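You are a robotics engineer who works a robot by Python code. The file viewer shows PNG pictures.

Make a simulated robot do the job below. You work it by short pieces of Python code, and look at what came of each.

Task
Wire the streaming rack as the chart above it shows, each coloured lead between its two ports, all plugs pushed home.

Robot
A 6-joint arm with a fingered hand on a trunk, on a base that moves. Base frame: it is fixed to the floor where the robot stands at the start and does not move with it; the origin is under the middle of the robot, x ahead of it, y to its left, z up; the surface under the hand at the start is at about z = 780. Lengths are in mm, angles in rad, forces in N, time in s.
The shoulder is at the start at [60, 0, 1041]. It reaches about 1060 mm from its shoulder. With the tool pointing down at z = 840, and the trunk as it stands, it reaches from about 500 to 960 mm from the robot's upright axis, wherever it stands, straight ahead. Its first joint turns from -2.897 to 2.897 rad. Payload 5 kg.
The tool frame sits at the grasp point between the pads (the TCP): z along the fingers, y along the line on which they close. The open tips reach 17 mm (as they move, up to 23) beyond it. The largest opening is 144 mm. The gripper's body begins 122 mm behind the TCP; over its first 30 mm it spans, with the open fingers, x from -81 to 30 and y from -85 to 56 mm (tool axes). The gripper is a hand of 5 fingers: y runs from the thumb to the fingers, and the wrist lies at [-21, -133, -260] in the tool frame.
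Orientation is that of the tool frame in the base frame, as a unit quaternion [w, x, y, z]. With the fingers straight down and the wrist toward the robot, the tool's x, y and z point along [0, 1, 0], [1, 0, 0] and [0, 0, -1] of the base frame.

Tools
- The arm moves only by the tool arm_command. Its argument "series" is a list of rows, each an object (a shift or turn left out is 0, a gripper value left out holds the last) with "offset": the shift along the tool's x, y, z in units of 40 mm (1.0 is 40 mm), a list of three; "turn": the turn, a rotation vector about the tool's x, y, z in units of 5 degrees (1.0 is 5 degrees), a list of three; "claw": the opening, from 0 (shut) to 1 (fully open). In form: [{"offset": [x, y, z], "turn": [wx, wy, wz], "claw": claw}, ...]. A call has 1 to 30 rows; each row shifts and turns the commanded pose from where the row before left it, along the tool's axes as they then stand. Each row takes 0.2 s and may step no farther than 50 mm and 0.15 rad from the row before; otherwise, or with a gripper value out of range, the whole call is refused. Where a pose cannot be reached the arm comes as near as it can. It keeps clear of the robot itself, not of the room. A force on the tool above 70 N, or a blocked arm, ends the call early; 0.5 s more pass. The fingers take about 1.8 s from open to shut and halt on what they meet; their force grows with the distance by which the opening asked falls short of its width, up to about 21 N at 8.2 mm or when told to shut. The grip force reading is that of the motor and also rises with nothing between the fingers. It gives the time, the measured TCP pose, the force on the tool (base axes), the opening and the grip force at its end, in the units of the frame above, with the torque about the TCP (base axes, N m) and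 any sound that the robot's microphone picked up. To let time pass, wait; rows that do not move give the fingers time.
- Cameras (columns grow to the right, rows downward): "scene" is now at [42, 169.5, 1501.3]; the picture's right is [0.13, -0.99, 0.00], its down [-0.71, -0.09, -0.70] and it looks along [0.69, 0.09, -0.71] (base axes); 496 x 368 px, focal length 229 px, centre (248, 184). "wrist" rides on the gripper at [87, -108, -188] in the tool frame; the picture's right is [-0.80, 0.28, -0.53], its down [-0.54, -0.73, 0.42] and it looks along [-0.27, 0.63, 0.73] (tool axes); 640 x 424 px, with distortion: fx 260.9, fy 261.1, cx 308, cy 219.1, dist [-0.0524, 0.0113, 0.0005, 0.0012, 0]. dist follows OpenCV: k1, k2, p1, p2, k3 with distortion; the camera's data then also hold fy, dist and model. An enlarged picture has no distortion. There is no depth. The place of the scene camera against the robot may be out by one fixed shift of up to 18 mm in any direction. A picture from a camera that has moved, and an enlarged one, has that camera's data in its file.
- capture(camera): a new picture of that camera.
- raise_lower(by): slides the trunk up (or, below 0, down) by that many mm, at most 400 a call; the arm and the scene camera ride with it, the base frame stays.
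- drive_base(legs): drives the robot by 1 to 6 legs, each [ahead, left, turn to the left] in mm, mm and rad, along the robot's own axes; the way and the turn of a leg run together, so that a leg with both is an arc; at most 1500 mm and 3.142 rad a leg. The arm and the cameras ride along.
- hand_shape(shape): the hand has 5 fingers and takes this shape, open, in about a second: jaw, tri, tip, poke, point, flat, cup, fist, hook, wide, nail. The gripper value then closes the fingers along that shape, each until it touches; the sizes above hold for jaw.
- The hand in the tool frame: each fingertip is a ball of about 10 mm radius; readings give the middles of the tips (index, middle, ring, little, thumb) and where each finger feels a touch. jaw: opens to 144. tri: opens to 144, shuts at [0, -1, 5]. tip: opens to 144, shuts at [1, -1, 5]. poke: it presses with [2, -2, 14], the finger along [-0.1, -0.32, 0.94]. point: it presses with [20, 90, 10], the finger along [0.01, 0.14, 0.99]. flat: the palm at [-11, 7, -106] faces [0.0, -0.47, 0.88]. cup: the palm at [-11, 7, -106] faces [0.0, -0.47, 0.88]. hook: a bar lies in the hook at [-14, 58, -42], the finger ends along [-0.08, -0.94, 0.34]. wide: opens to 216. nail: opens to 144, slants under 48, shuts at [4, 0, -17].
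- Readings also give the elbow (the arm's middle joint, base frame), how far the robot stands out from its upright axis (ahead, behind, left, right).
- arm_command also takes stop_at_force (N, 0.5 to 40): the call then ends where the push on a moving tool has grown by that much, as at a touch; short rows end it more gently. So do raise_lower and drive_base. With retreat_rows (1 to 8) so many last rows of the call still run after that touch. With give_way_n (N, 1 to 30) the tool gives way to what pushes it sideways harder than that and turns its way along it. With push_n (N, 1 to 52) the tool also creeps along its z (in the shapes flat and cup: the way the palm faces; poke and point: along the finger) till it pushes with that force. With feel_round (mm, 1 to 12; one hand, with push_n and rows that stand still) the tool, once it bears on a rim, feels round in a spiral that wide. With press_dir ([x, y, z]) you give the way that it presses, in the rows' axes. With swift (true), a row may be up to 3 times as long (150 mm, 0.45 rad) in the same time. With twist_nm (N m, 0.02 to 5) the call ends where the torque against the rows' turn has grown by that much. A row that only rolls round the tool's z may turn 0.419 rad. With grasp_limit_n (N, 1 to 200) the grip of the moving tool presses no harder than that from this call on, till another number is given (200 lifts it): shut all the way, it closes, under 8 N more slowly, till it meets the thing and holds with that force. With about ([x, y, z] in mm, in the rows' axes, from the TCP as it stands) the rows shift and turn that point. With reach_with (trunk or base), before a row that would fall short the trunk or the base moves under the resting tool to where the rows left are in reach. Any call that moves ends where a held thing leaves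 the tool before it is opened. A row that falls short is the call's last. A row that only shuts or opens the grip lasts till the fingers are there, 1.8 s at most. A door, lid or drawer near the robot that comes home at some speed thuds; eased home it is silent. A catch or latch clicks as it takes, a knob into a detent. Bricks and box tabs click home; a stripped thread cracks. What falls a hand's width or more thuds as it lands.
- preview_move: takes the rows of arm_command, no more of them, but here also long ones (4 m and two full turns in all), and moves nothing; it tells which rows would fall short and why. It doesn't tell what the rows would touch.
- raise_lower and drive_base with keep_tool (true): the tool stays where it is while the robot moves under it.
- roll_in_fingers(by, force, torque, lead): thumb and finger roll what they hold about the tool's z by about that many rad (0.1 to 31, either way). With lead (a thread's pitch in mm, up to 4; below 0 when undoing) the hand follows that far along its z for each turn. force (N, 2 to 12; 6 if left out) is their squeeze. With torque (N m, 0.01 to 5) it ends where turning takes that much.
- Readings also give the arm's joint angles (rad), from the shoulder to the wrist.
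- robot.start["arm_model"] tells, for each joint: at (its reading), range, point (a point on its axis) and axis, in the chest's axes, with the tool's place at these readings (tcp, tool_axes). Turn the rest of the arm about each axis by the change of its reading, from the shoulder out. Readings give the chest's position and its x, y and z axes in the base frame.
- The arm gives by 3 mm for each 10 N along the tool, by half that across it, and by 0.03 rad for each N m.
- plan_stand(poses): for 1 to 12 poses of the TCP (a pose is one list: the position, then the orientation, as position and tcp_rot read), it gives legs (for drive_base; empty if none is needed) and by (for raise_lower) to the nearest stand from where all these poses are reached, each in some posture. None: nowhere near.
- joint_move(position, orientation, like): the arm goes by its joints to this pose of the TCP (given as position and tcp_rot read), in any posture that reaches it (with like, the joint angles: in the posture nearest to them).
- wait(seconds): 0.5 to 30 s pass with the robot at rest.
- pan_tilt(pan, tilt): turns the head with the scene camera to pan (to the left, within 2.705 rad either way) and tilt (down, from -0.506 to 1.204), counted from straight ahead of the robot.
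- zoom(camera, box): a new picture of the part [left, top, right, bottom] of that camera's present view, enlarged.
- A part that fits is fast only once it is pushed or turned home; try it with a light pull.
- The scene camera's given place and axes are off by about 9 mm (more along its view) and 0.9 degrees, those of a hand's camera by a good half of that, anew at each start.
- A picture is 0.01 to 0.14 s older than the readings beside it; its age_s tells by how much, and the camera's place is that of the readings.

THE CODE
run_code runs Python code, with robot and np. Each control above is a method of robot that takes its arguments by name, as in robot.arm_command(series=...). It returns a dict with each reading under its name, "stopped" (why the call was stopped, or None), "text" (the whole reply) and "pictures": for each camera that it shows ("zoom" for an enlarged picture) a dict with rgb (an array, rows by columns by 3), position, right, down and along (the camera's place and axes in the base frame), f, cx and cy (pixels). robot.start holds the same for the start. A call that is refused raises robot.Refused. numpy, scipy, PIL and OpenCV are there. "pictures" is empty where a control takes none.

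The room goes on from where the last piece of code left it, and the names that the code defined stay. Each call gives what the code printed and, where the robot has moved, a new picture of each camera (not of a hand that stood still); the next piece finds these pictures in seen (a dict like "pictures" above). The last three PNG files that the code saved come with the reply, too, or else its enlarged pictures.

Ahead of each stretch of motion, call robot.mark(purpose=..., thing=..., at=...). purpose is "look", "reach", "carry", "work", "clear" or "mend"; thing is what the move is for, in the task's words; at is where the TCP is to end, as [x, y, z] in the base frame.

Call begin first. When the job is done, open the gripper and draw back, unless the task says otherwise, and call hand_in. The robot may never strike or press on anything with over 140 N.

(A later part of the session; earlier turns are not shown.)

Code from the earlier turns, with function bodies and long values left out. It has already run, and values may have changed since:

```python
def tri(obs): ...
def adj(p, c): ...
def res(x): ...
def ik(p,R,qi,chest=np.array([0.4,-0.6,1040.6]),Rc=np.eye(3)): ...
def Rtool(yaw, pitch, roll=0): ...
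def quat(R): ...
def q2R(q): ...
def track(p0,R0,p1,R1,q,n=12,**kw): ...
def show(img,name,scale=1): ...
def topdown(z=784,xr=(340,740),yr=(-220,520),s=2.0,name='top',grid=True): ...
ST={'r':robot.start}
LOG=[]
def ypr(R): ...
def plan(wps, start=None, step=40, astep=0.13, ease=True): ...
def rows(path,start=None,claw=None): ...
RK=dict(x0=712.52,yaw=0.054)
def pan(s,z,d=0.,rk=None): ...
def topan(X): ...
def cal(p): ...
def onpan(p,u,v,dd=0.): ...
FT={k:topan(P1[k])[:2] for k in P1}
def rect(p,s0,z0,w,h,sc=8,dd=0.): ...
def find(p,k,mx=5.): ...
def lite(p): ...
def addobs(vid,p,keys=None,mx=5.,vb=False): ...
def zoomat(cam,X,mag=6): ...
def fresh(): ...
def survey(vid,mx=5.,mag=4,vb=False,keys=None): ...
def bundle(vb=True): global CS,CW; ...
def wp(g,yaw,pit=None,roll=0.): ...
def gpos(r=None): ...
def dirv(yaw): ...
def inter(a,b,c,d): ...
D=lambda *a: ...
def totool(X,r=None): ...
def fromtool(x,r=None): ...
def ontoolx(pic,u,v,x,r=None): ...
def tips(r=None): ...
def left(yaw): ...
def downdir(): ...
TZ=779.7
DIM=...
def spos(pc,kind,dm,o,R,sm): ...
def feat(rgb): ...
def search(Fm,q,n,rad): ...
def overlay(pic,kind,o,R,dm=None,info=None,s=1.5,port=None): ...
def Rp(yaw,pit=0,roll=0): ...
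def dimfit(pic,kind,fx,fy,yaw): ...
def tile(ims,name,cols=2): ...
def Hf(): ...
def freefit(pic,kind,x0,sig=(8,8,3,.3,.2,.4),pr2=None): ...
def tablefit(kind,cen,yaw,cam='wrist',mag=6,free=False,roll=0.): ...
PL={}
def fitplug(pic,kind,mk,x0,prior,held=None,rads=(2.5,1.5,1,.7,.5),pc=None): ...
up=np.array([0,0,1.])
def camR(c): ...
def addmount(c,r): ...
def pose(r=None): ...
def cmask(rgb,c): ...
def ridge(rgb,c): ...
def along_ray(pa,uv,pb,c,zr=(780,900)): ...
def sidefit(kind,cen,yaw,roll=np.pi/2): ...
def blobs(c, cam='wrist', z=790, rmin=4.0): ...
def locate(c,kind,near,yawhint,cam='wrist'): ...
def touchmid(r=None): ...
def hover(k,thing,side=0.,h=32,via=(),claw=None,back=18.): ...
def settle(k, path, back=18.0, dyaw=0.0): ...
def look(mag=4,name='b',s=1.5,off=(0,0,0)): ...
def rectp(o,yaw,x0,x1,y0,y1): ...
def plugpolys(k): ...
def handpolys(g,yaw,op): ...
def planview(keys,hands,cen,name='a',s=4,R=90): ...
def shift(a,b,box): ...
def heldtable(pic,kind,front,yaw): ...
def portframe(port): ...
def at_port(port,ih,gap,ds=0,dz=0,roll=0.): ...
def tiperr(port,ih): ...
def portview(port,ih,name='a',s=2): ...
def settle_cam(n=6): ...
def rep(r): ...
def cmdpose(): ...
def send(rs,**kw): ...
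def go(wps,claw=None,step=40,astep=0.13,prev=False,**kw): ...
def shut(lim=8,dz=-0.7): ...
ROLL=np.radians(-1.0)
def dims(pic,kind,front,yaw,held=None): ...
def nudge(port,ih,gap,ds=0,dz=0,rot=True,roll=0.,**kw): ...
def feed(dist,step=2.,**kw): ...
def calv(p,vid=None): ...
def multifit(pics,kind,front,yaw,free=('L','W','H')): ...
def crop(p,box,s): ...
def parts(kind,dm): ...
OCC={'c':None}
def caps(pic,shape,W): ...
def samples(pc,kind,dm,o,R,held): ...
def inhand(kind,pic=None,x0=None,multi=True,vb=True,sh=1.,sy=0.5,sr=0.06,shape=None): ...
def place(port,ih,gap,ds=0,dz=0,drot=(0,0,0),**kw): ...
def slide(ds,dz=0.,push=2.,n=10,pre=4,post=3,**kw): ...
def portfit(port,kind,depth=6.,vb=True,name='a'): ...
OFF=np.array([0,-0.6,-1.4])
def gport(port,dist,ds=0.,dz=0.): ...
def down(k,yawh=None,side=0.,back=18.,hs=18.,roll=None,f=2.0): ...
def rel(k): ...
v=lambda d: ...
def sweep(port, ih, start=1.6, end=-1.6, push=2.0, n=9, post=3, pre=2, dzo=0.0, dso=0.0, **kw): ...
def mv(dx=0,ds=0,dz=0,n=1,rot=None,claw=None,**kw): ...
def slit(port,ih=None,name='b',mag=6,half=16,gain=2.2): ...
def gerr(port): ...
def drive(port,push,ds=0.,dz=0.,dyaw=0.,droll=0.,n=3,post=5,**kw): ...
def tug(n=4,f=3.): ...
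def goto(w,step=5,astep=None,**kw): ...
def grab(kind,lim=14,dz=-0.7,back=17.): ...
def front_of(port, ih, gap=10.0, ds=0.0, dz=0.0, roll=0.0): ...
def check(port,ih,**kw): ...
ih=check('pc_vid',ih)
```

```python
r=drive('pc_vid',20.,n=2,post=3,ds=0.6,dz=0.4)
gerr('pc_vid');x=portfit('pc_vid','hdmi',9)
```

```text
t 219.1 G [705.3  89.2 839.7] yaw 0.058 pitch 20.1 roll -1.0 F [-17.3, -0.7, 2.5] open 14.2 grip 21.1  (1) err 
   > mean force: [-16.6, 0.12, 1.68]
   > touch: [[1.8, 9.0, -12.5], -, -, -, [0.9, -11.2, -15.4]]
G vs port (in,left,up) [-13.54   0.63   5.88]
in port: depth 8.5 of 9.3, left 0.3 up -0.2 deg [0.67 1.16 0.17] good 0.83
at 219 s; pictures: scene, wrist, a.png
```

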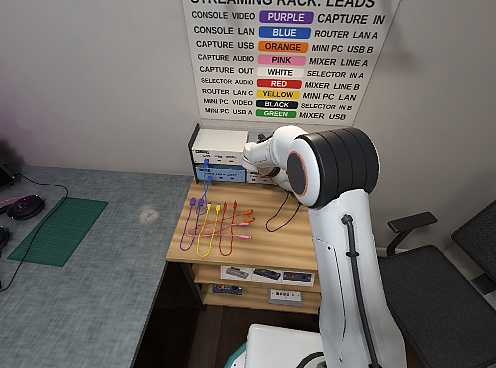

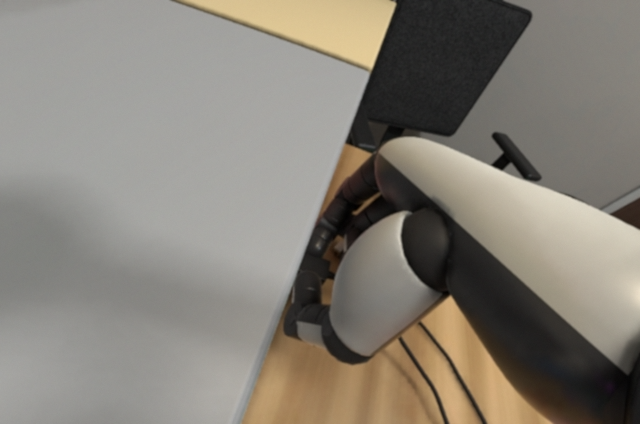

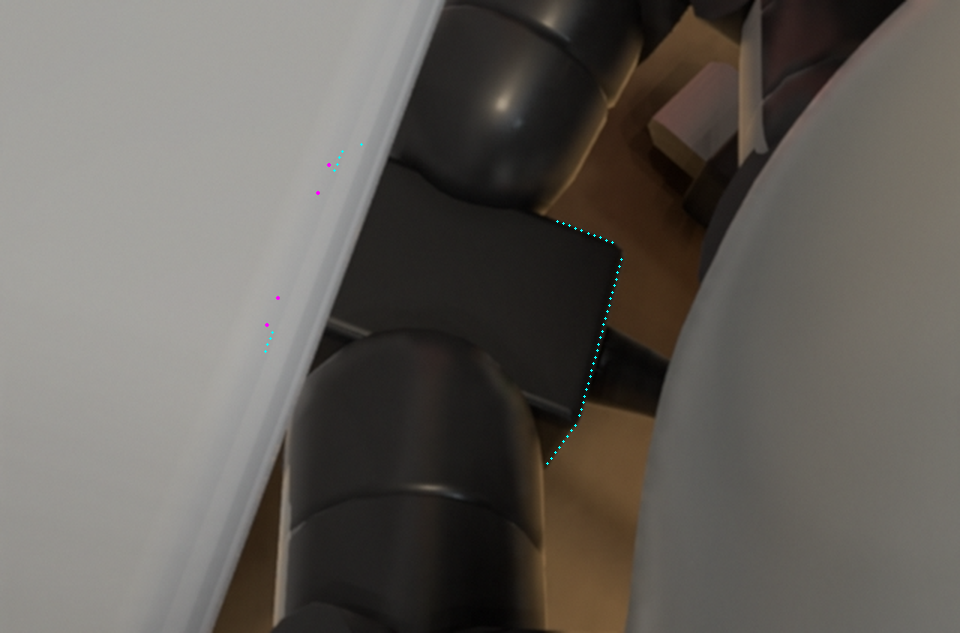

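```python
def release(kind,thing,unload=3.,to=(-38,0,30),claw=None,yaw=None):
    g0=gpos();a=ypr(pose()[1]);Rr=Rp(RK['yaw']);ge=g0+Rr@np.array(to,float);c=(claw or DIM[kind]['W']+8)/144
    robot.mark(purpose='clear',thing=thing,at=[float(x) for x in wp(ge,a[0])[0]])
    R=pose()[1];ST['cmd']=None
    send([{'offset':[float(x) for x in R.T@(-dirv(RK['yaw'])*unload)/40],'claw':c},{'claw':c}],grasp_limit_n=14)
    g0=gpos()
    return goto([wp(g0+Rr@[-5,0,14],a[0],a[1],a[2]),wp(ge,RK['yaw'] if yaw is None else yaw,roll=ROLL)],step=22)
PL['o1']=k=tablefit('usb',(577,241),-1.1,'scene')
PL['o2']=tablefit('usb',(543,230),-1.15,'scene')
r=release('hdmi','black lead plug in MINI PC VIDEO',to=(-42,18,34),yaw=-0.05)
x=portfit('pc_vid','hdmi',9)
```

```text
usb front [584.99 229.06 784.67] yaw -1.086 pitch -0.7 roll -0.0 good 0.62
usb front [548.25 218.08 784.65] yaw -1.091 pitch -0.7 roll -0.0 good 0.55
t 220.0 G [710.6  89.3 839.2] yaw 0.062 pitch 20.2 roll -0.9 F [-3.2, 1.3, -0.2] open 19.4 grip 0.2  (1) err [ 8.4  0.2 -0.4]
   > touch: [[11.4, 18.3, -11.3], -, -, -, -]
t 221.5 G [661.8 104.2 872.2] yaw -0.052 pitch 19.9 roll -0.9 F [0.0, 0.0, 0.3] open 26.6 grip 0.1  (1) err [-0.7 -1.  -1.4]
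in port: depth 9.5 of 9.3, left -0.9 up -2.3 deg [ 1.26  2.65 -0.05] good 0.98
at 222 s; pictures: scene, wrist, a.png
```

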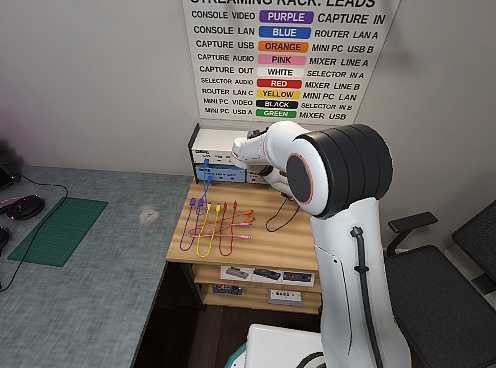

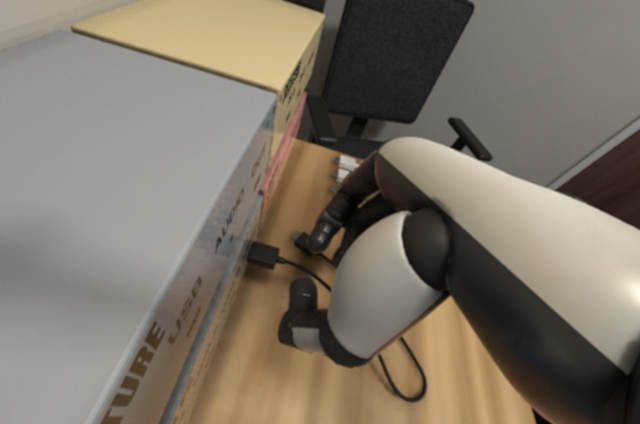

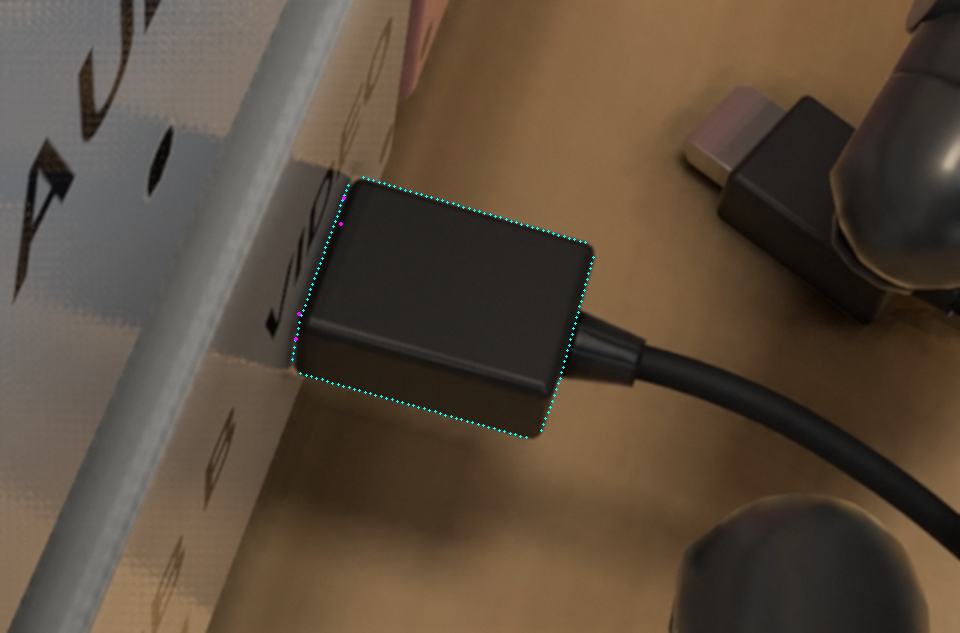

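```python
def release(kind,thing,to=(-38,0,30),claw=None,yaw=None,roll=None):
    F=-np.array(ST['r']['contact_force'])@dirv(RK['yaw']);unload=max(0.5*F-0.5,0)
    g0=gpos();a=ypr(pose()[1]);Rr=Rp(RK['yaw']);ge=g0+Rr@np.array(to,float);c=(claw or DIM[kind]['W']+8)/144
    robot.mark(purpose='clear',thing=thing,at=[float(x) for x in wp(ge,a[0])[0]])
    R=pose()[1];ST['cmd']=None;v=lambda d:[float(x) for x in R.T@(Rr@np.array(d,float))/40]
    send([{'offset':v([-unload*0.85,0,0])},{'offset':v([-unload*0.15,0,0]),'claw':c},{'claw':c},{'claw':c}],grasp_limit_n=14)
    g0=gpos()
    return goto([wp(g0+Rr@[-5,0,14],a[0],a[1],a[2]),wp(ge,RK['yaw'] if yaw is None else yaw,roll=ROLL if roll is None else roll)],step=22)
def reach(k,thing,via=(),h=32,back=18.,yawh=None,side=0.,claw=None,step=36):
    yaw=k['yaw'];yawh=yaw if yawh is None else yawh;g=k['front']-back*dirv(yaw)+left(yawh)*side;g[2]=TZ
    robot.mark(purpose='reach',thing=thing,at=[float(g[0]),float(g[1]),775.])
    r=go(list(via)+[wp(g+up*h,yawh,roll=ROLL)],claw=claw or DIM[k['kind']]['W']+11,step=step)
    fresh();OCC['c']=None
    k2=tablefit(k['kind'],k['front']-14*dirv(k['yaw']),k['yaw']);rel(k2);show(np.array(k2['im']),'a',1.2)
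    return k2
PL['o1']=k=reach(PL['o1'],'orange lead plug',via=[wp([610,190,860],-0.65,roll=ROLL)])
look(2,'b',1.4);topdown();
```

```text
t 223.8 G [577.8 247.4 813.1] yaw -1.091 pitch 19.9 roll -1.4 F [0.0, 0.3, 0.0] open 26.6 grip 0.1  (1) err [1.  2.4 1.4]
usb front [584.37 229.71 784.72] yaw -1.074 pitch 0.3 roll 0.0 good 0.65
G vs plug: back 18.7 left 2.6 dyaw -0.017
at 224 s; pictures: scene, wrist, a.png, b.png, top.png
```

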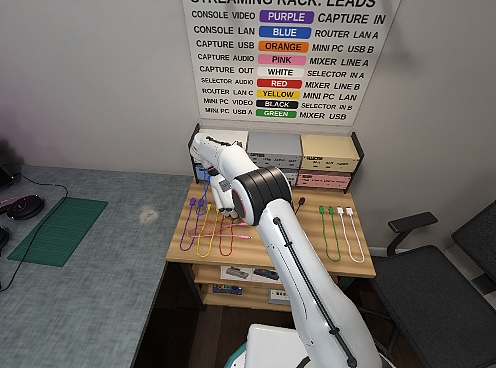

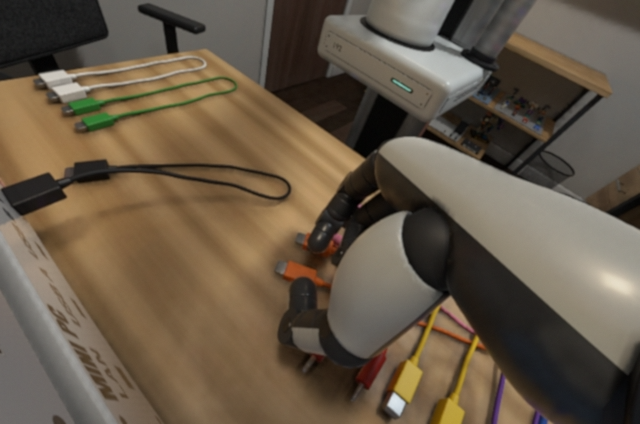

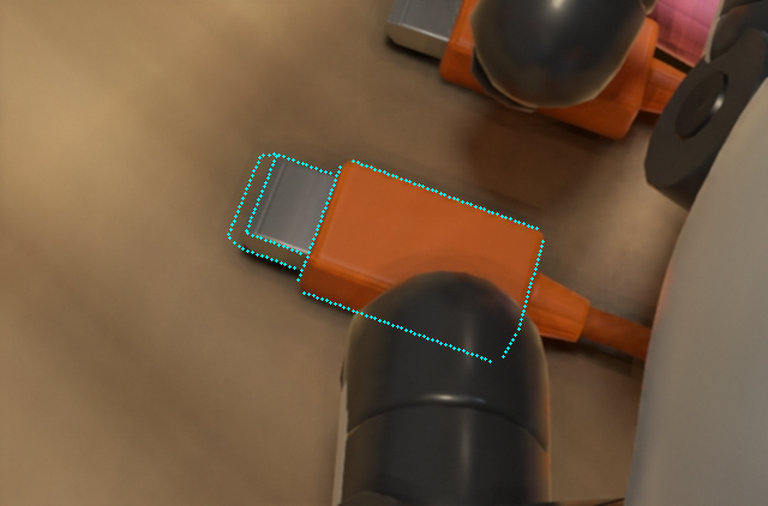

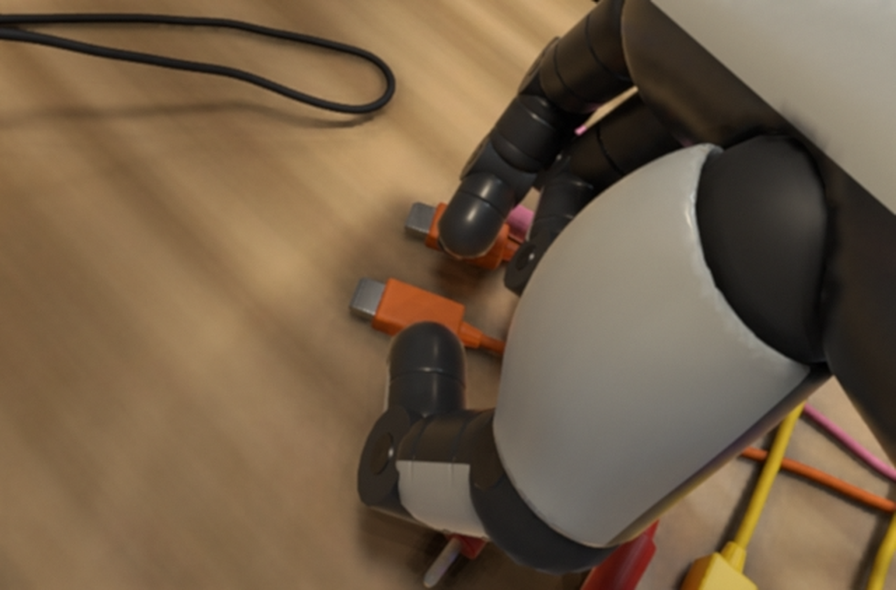

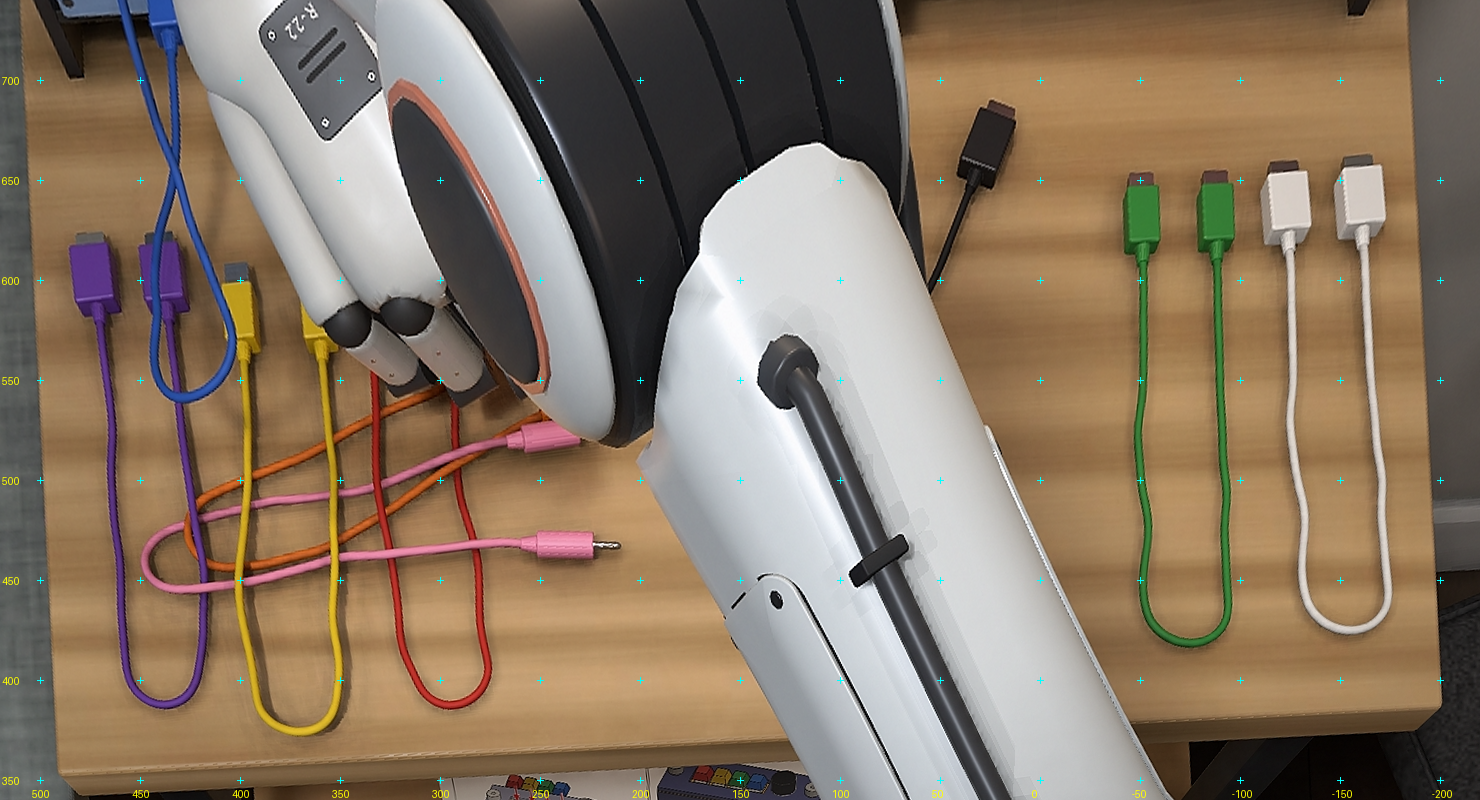

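```python
pic=zoomat('wrist',k['front']-8*dirv(k['yaw']),6);OCC['c']=caps(pic,'nail',26)
DIM['usb']['sl']=9.5
dd=dims(pic,'usb',k['front'],k['yaw'],held=lambda x:0)
ST['cmd']=None
r=down(k,k['yaw']+0.06,side=25,back=20.,hs=17)
fresh();OCC['c']=None
k2=tablefit('usb',gpos()[:2]+dirv(k['yaw'])[:2]*5-left(k['yaw'])[:2]*5,k['yaw']+0.12);rel(k2);show(np.array(k2['im']),'a',1.2)
```

```text
usb [584.27 229.78  -1.08  27.71  15.61   9.99  11.98   4.56   9.16] 0.9817073170731707
t 225.3 G [573.5 246.5 800.1] yaw -1.030 pitch 19.9 roll -0.9 F [-0.8, -0.5, 0.7] open 26.1 grip 0.0 STOP (1) err 
   > touch: [[-4.1, 27.3, -7.9], -, -, -, -]
   > stopped in row 5: the force on the tool changed by as much as was asked
height 20.4
usb front [583.52 229.14 784.69] yaw -0.778 pitch -0.3 roll -0.0 good 0.49
G vs plug: back 19.3 left 5.4 dyaw -0.252
at 225 s; pictures: scene, wrist, a.png
```

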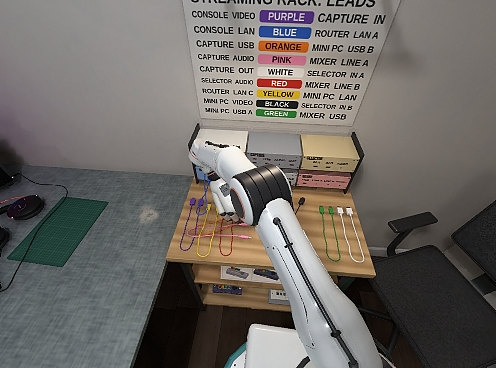

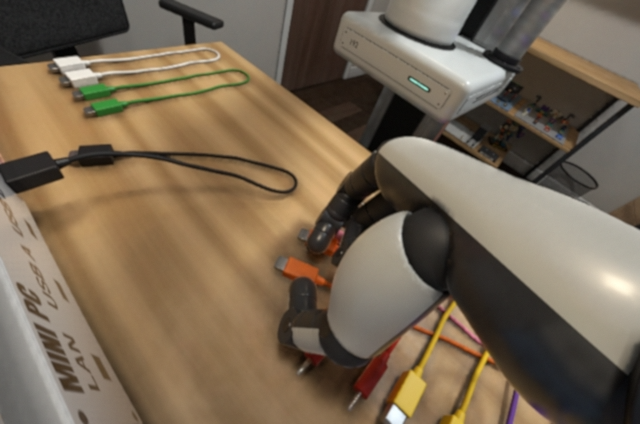

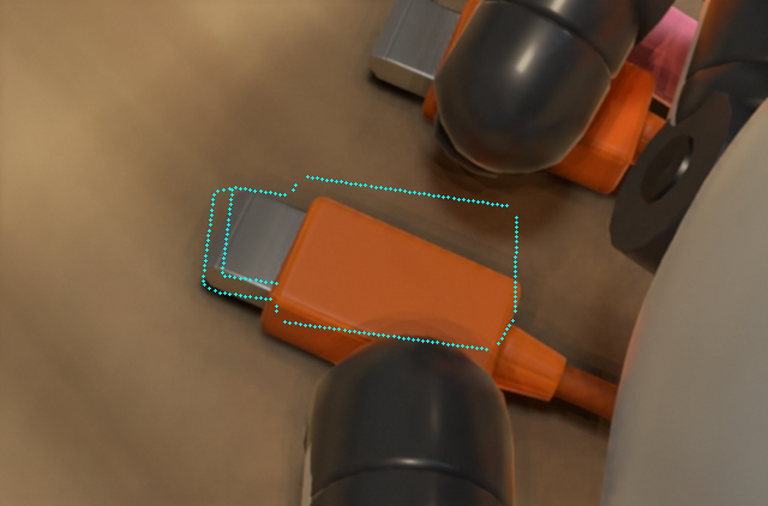

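```python
DIM['usb'].update(L=27.9,W=15.6,sl=9.2)
def down2(k,path,yawh=None,back=18.,roll=None,f=2.0,dyaw=0.):
    # path: (side, height) pairs, then straight down on the table
    yaw=k['yaw'];yawh=yaw if yawh is None else yawh;roll=ROLL if roll is None else roll
    g=k['front']-back*dirv(yaw);g[2]=TZ;L=left(yaw);sm=max(abs(path[-1][0]),1e-6)
    W=[wp(g+L*s+up*h,yawh+dyaw*abs(s)/sm,roll=roll) for s,h in list(path)+[(path[-1][0],7.)]]
    r=go(W,step=4.5,astep=0.06,stop_at_force=f)
    print('height',round(gpos()[2]-TZ,1));return r
def refit(k,kind,side,dy=0.):
    fresh();pic=zoomat('wrist',gpos(),6);OCC['c']=None;yw=ypr(pose()[1])[0];best=None
    import io,contextlib
    for d in (0,.15,-.15):
        with contextlib.redirect_stdout(io.StringIO()) as f:
            t=tablefit(kind,(gpos()+dirv(yw)*4+left(yw)*side)[:2],yw+dy+d)
        gd=float(f.getvalue().split()[-1])
        if best is None or gd>best[0]: best=(gd,t,f.getvalue())
        if gd>0.8: break
    print(best[2].strip());rel(best[1]);show(np.array(best[1]['im']),'a',1.2);return best[1]
r=down2(k,[(5,20.5),(8,18.3),(15,16),(25,14.5)],yawh=k['yaw']+0.04,back=20.,dyaw=0.08)
k2=refit(k,'usb',-5)
```

```text
t 227.7 G [598.4 258.3 792.5] yaw -0.954 pitch 20.0 roll -1.2 F [0.0, 0.1, -0.5] open 26.5 grip 0.1 STOP (1) err 
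   > stopped in row 9: the force on the tool changed by as much as was asked
height 12.8
usb front [604.73 244.56 784.79] yaw -0.748 pitch -0.7 roll 0.0 good 0.98
G vs plug: back 14.0 left 5.7 dyaw -0.206
at 228 s; pictures: scene, wrist, a.png
```

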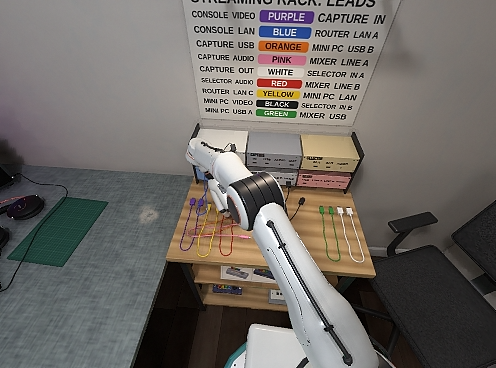

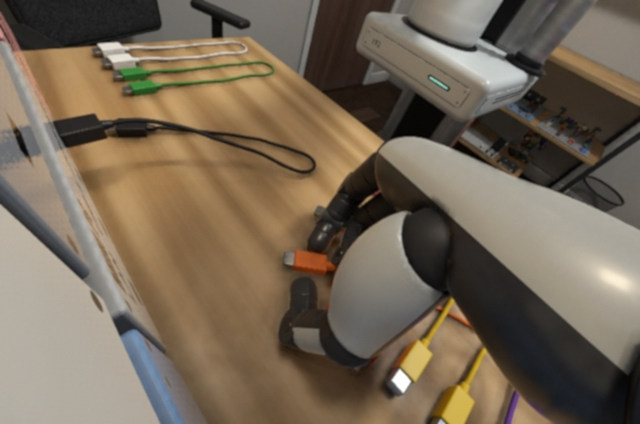

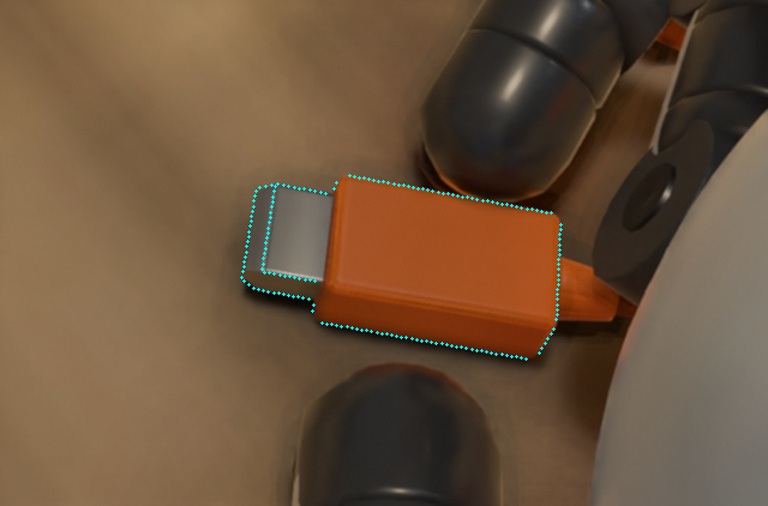

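```python
def regrip(k,back,side=0.,yawh=None,f=2.0,h0=None):
    yawh=ypr(pose()[1])[0] if yawh is None else yawh
    g=k['front']-back*dirv(k['yaw'])+left(k['yaw'])*side;g[2]=TZ;h0=h0 or gpos()[2]-TZ+0.5
    r=go([wp(g+up*h0,yawh,roll=ROLL),wp(g+up*8,yawh,roll=ROLL)],step=3,astep=0.05,stop_at_force=f);print('height',round(gpos()[2]-TZ,1));return r
r=regrip(k2,18.,side=3.0,yawh=-0.94)
k3=refit(k2,'usb',-3,dy=0.2)
```

```text
t 229.1 G [591.6 259.3 792. ] yaw -0.941 pitch 20.1 roll -1.0 F [0.6, -0.4, -0.1] open 26.7 grip 0.1 STOP (1) err 
   > touch: [-, -, -, -, [-8.2, -54.9, -16.0]]
   > stopped in row 5: the force on the tool changed by as much as was asked
height 12.3
usb front [603.83 243.6  784.78] yaw -0.784 pitch -0.8 roll 0.0 good 0.99
G vs plug: back 19.8 left 2.5 dyaw -0.157
at 229 s; pictures: scene, wrist, a.png
```

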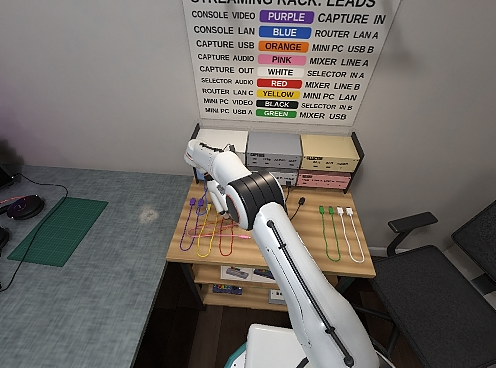

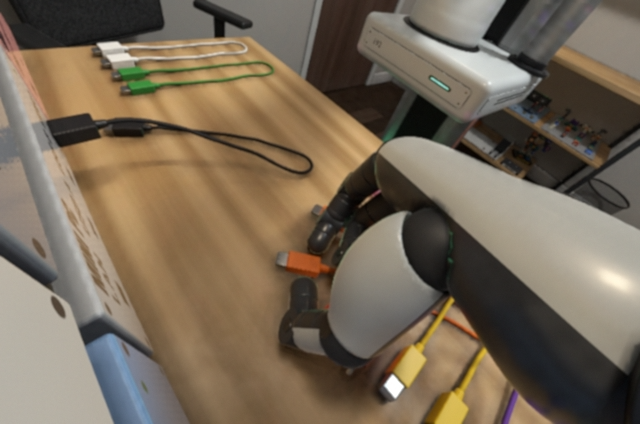

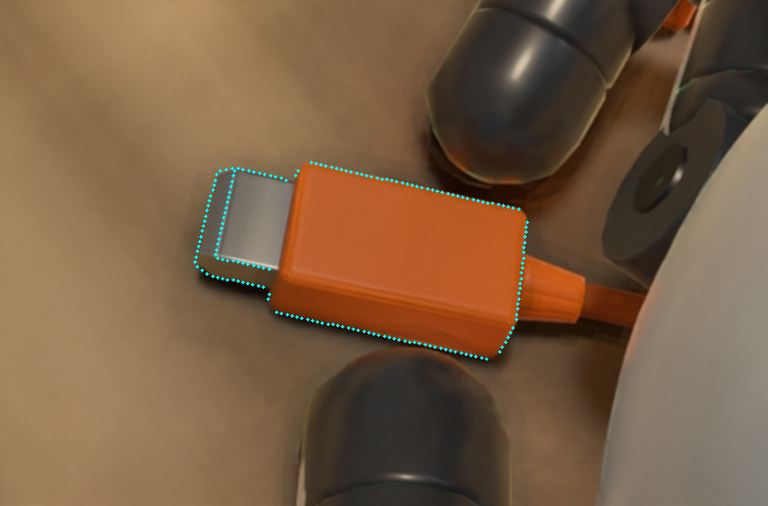

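```python
p,R=pose()
send([{'offset':[float(a) for a in R.T@(np.array([0,0,-1.3])+dirv(-0.94)*1.2-left(-0.94)*1.0)/40],'claw':0.0},{'claw':0.0}],grasp_limit_n=14)
fresh();ih=inhand('usb',x0=[-18.5,-0.3,6.5,0,0,0.017]);show(np.array(ih['im']),'a',1.1)
```

```text
t 230.0 G [592.6 257.  790.9] yaw -0.942 pitch 20.2 roll -1.0 F [1.0, -0.7, 1.4] open 13.8 grip 2.3  (2) err [ 1.1 -0.8  0.2]
   > touch: [[1.0, 7.7, -11.1], -, -, -, [-0.2, -14.9, -10.7]]
inhand [-19.22  -0.38   6.4 ] deg [ 5.1  -2.38  1.47] good 0.98
at 231 s; pictures: scene, wrist, a.png
```

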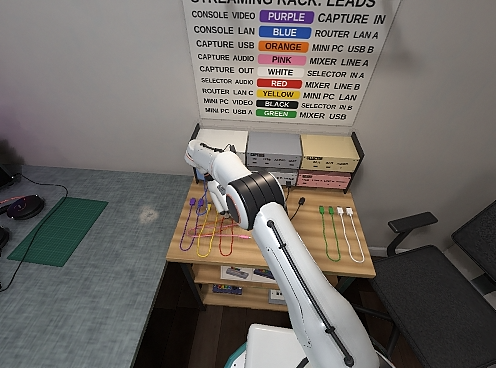

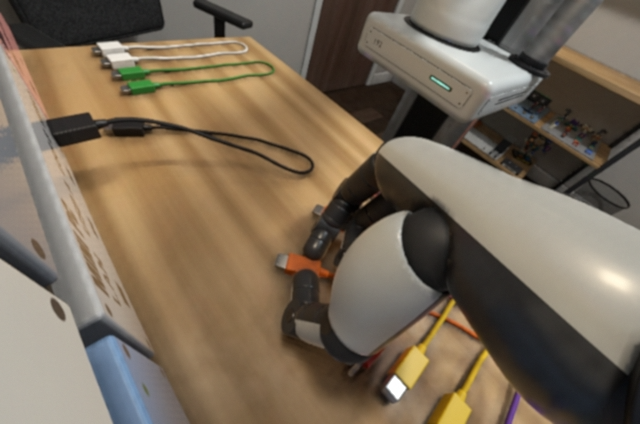

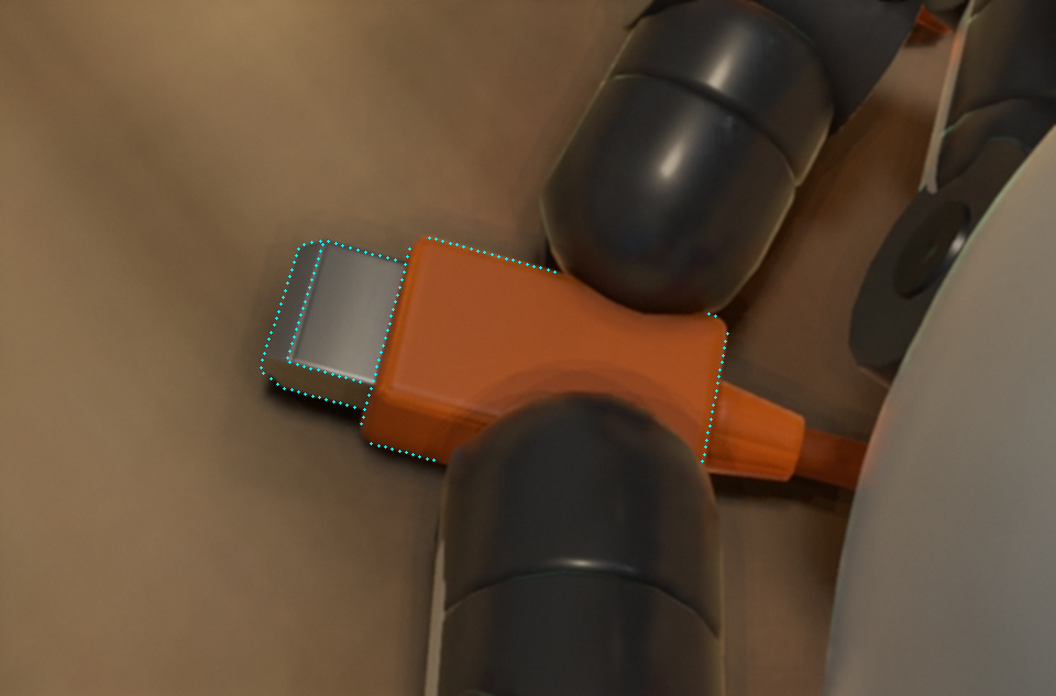

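```python
send([{'claw':0.0}],grasp_limit_n=14)
g0=gpos();ih['x'][3]=0;w=front_of('pc_b',ih,9,dz=9,roll=-0.035)
w=(w[0]+left(0.05)*2.5,w[1])
robot.mark(purpose='carry',thing='orange lead plug to MINI PC USB B',at=[float(a) for a in w[0]])
r=go([wp(g0+[3,-4,14],-0.9,roll=ROLL),wp([618,205,836],-0.5,roll=ROLL),wp([655,152,853],-0.08,roll=ROLL-0.02),w],step=24,astep=0.12)
ih=check('pc_b',ih);slit('pc_b',gain=1.5,half=20);look(2.5,'c',1.4);
```

```text
t 231.3 G [592.6 257.  791.4] yaw -0.941 pitch 20.2 roll -1.0 F [-0.6, -0.2, 0.9] open 9.8 grip 6.0  (1) err [ 1.1 -0.8  0.7]
   > mean force: [-0.01, 0.07, 1.11]
   > touch: [[2.5, 5.4, -15.1], -, -, -, [3.9, -10.5, -16.5]]
t 233.8 G [678.7 134.6 849.7] yaw 0.049 pitch 20.2 roll -2.8 F [-0.2, 1.3, -0.1] open 8.1 grip 6.1  (2) err [-0.2  0.5 -0.4]
   > touch: [[2.2, 5.5, -11.9], -, -, -, [1.8, -9.8, -13.3]]
inhand [-19.3   -0.28   7.12] deg [ 3.9  -0.23  1.51] good 0.93
tip vs port (in, left, up) [-8.83  1.74  7.7 ] angles [ 3.89 -0.2  -1.27]
px/mm 22.64437476192733
at 234 s; pictures: scene, wrist, a.png, b.png, c.png
```

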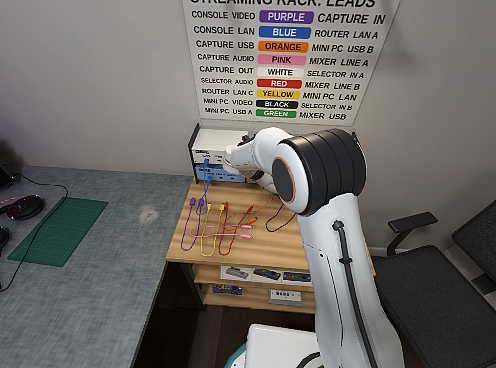

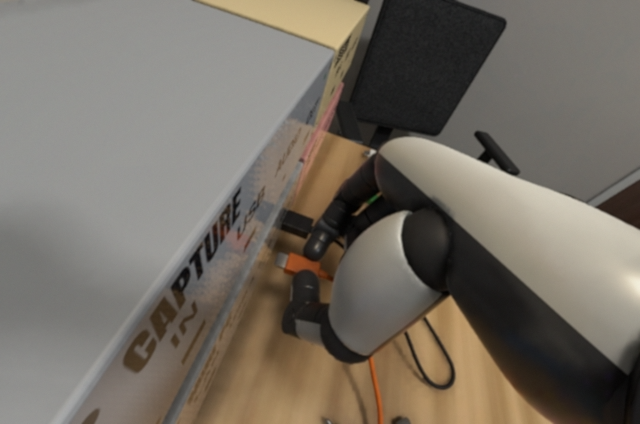

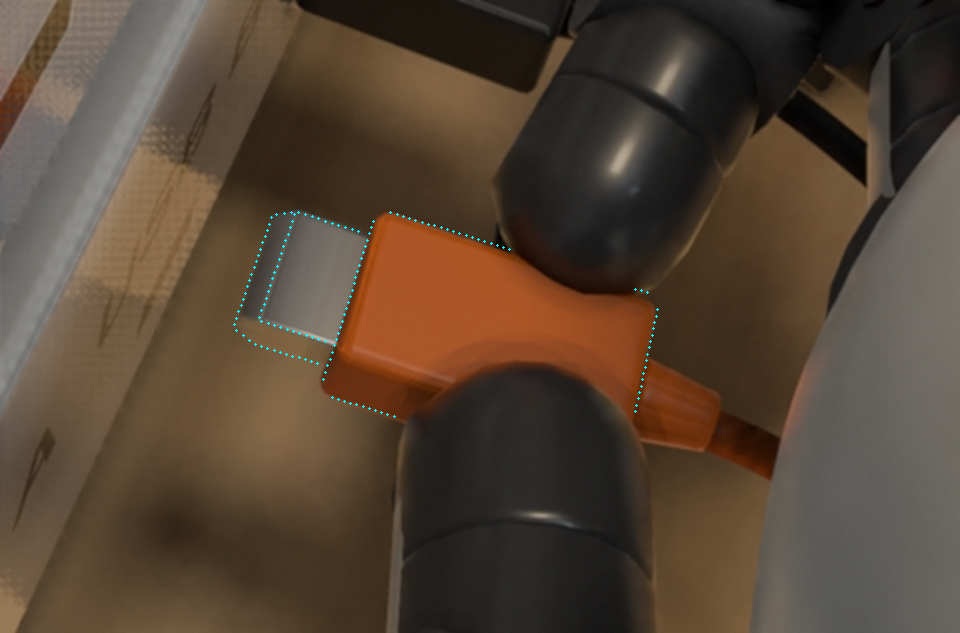

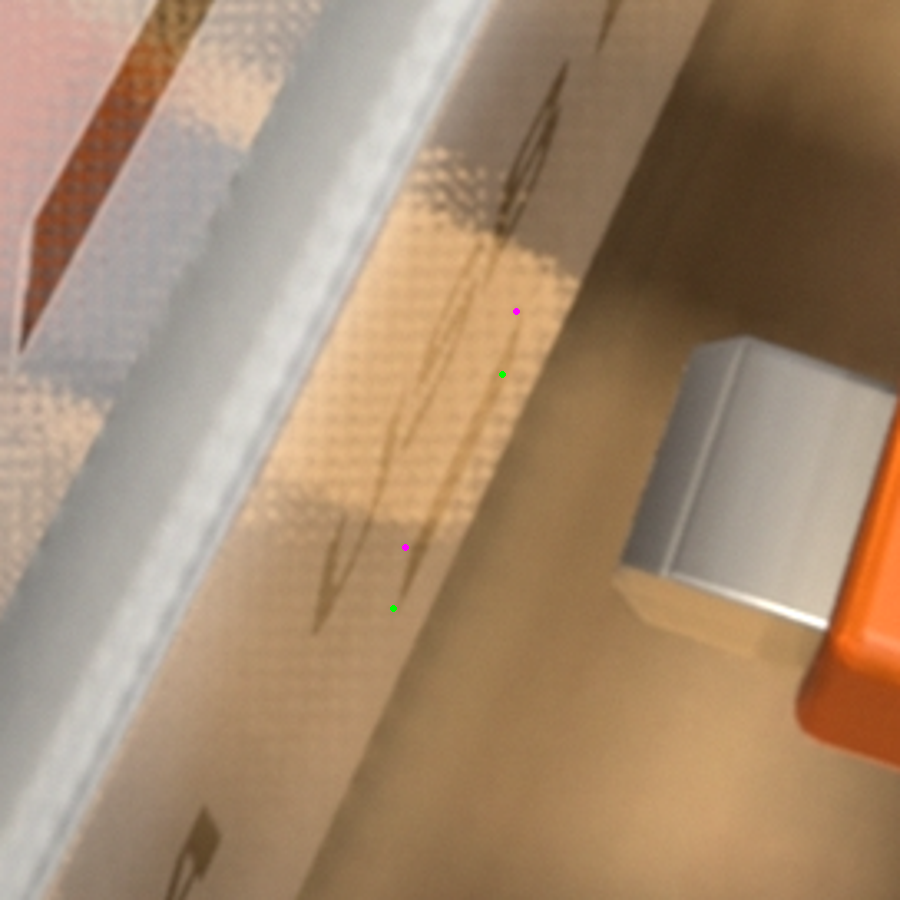

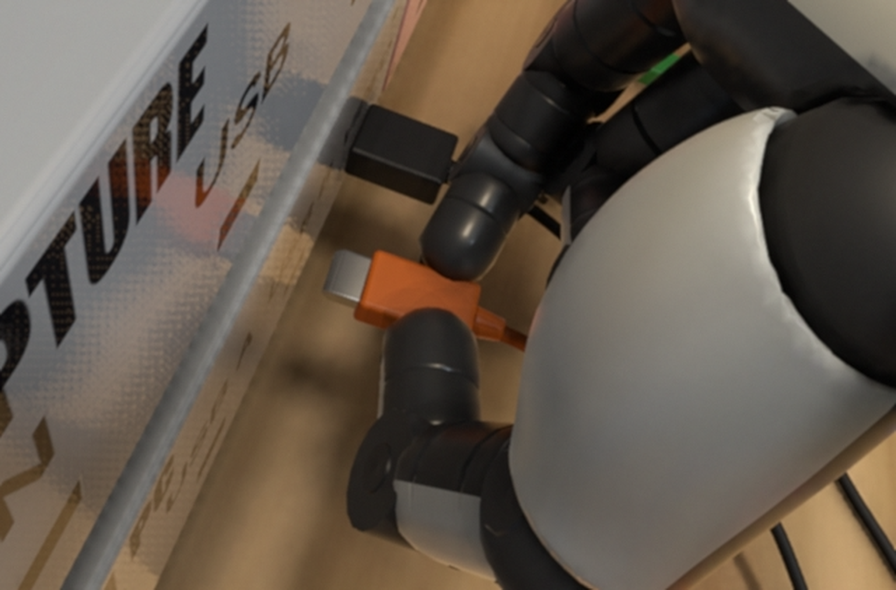

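```python
def approach(port,ih,gap,ds=0.,dz=0.,drot=(0,0,0),**kw):
    st=cmdpose();o,R=portframe(port);tip=o+R@(OFF+[-gap,ds,dz]);a=np.array(ypr(st[1]))+drot;Rt=Rtool(*a)
    w=(tip-Rt@(ih['o']+ih['R']@[DIM[ih['kind']]['sl'],0,0]),a)
    return send(rows(plan([w],start=st,step=4,astep=0.05),start=st),**kw)
robot.mark(purpose='work',thing='orange lead plug into MINI PC USB B',at=[float(a) for a in front_of('pc_b',ih,-9)[0]])
r=approach('pc_b',ih,1.8,0,0.3,drot=(-0.05,0,-0.01),stop_at_force=2.0)
ih=check('pc_b',ih)
```

```text
t 235.8 G [684.7 133.7 841.5] yaw 0.008 pitch 19.9 roll -3.4 F [-0.2, 0.5, 0.4] open 8.8 grip 8.4 STOP (1) err 
   > touch: [[2.4, 6.4, -14.4], -, -, -, [2.9, -10.3, -14.4]]
   > stopped in row 4: the force on the tool changed by as much as was asked
inhand [-19.15  -0.18   7.78] deg [ 4.15 -0.14  1.26] good 0.99
tip vs port (in, left, up) [-2.95 -0.73 -1.22] angles [ 1.78 -0.43 -2.11]
at 236 s; pictures: scene, wrist, a.png
```

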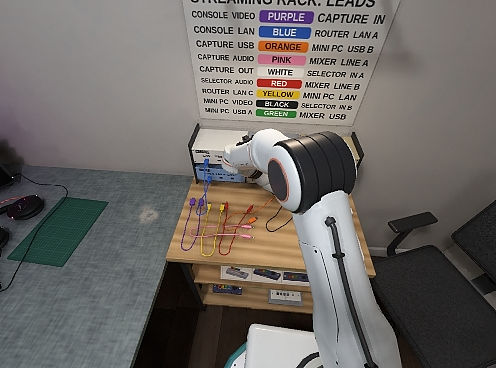

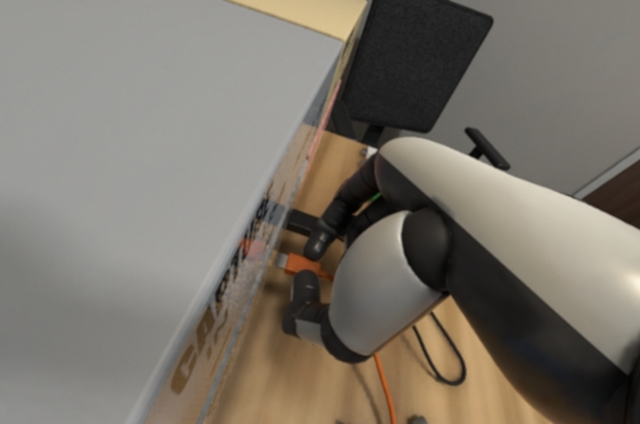

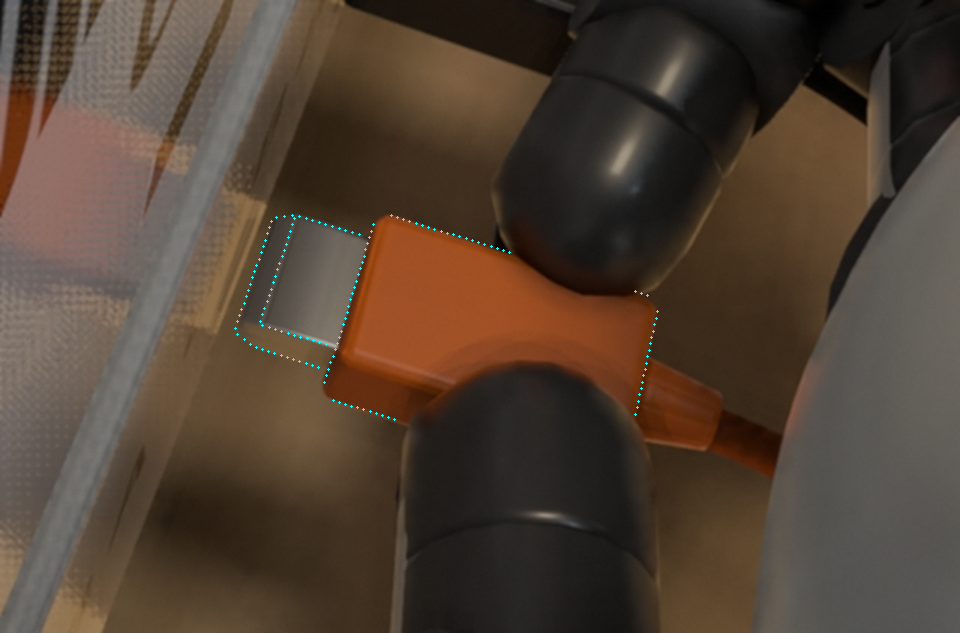

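```python
r=sweep('pc_b',ih,start=-0.6,end=0.8,n=6,pre=1,post=2,push=2.5,dzo=0.6,grasp_limit_n=200)
gerr('pc_b');ih2=check('pc_b',ih)
```

```text
tip vs port (in, left, up) [-2.95 -0.73 -1.22] angles [ 1.78 -0.43 -2.11]
t 238.2 G [686.3 133.4 843.4] yaw 0.006 pitch 20.0 roll -3.6 F [-2.1, -0.7, 1.7] open 8.3 grip 21.2  (1) err 
   > mean force: [-2.1, -0.64, 1.53]
   > touch: [[1.3, 6.1, -10.3], -, -, -, [1.2, -10.6, -11.2]]
G vs port (in,left,up) [-30.38  -2.17   9.65]
inhand [-19.38  -0.09   8.01] deg [ 2.48 -0.29  0.66] good 0.96
tip vs port (in, left, up) [-1.13 -2.2   0.44] angles [-0.01 -0.43 -2.92]
at 238 s; pictures: scene, wrist, a.png
```

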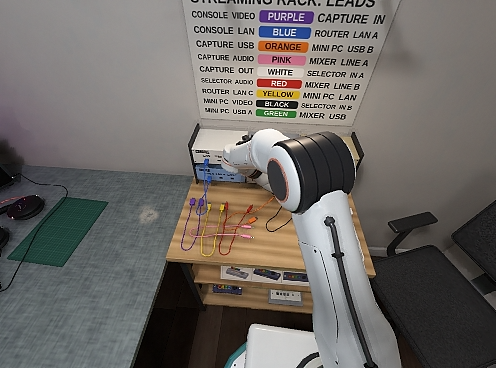

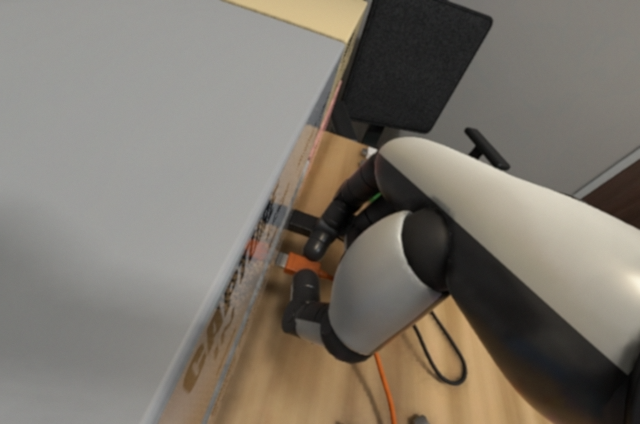

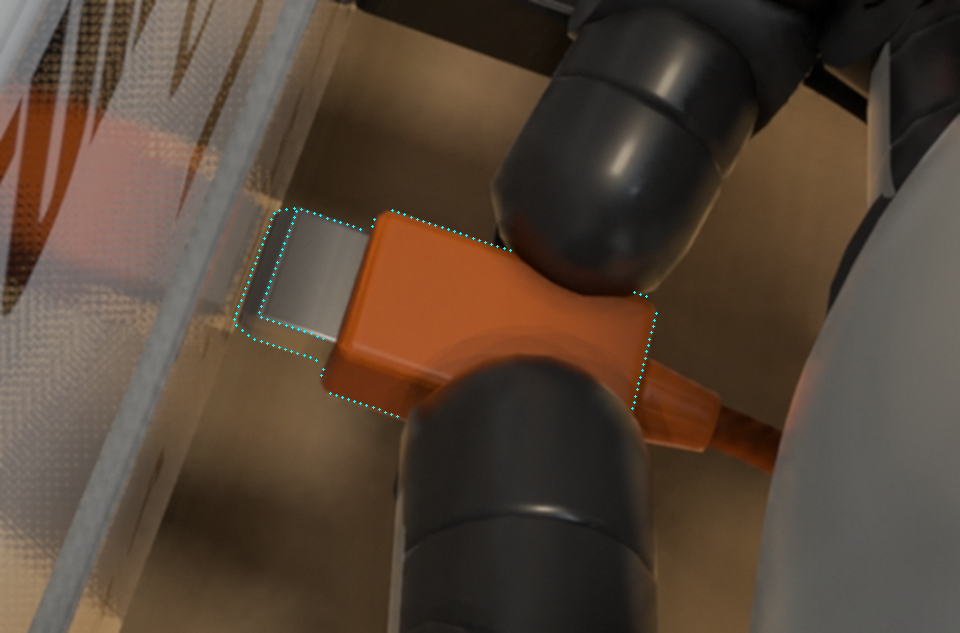

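```python
print(ST['r']['text'])
print([ (r['time'],r['torque']) for r in LOG[-8:]])
p=zoomat('wrist',pan(*FT['pc_vid'])+[-25,15,5],6);show(np.clip(p['rgb']*2.0,0,255).astype(np.uint8),'a',1.6)
slit('pc_b',gain=1.6,half=14)
```

```text
time: 238.2
position: [690.7, 134.6, 825.9]
tcp_rot: [0.03, 0.984, 0.008, 0.173]
contact_force: [-2.1, -0.7, 1.7]
mean force: [-2.1, -0.64, 1.53]
torque: [-0.06, 0.0, -0.05]
opening: 8.3
grasp_force: 21.2
shape: nail
fingertips: [[3.8, 12.9, -15.3], [-11.8, -2.8, -83.9], [-35.8, -6.6, -93.4], [-52.2, -7.0, -99.8], [3.0, -18.3, -17.8]]
touch: [[1.3, 6.1, -10.3], -, -, -, [1.2, -10.6, -11.2]]
joint angles: [-0.494, 0.681, 0.0, 1.597, -1.257, 1.347, 2.288]
elbow: [280.6, 119.6, 1293.2]
joints allow a turn about the tool's z of: [1.745, -1.571]
trunk travel left (down, up): [-451.0, 139.0]
robot x, y, heading: [0.3, 3.3, -0.001]
stands out: [718.0, 319.0, 346.0, 319.0]
chest position: [1.4, 1.8, 1042.2]
chest axes: [[1.0, 0.0, -0.0011], [0.0, 1.0, -0.0011], [0.0011, 0.0011, 1.0]]
head pan, tilt: [0.129, 0.796]
[(225.3, [0.01, 0.03, -0.02]), (227.7, [-0.01, -0.02, 0.03]), (229.1, [0.0, -0.02, 0.0]), (230.0, [0.06, -0.03, -0.03]), (231.3, [0.01, -0.02, 0.02]), (233.8, [0.01, -0.01, -0.01]), (235.8, [-0.02, -0.03, -0.02]), (238.2, [-0.06, 0.0, -0.05])]
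px/mm 32.40824873334606
at 238 s; pictures: a.png, b.png
```

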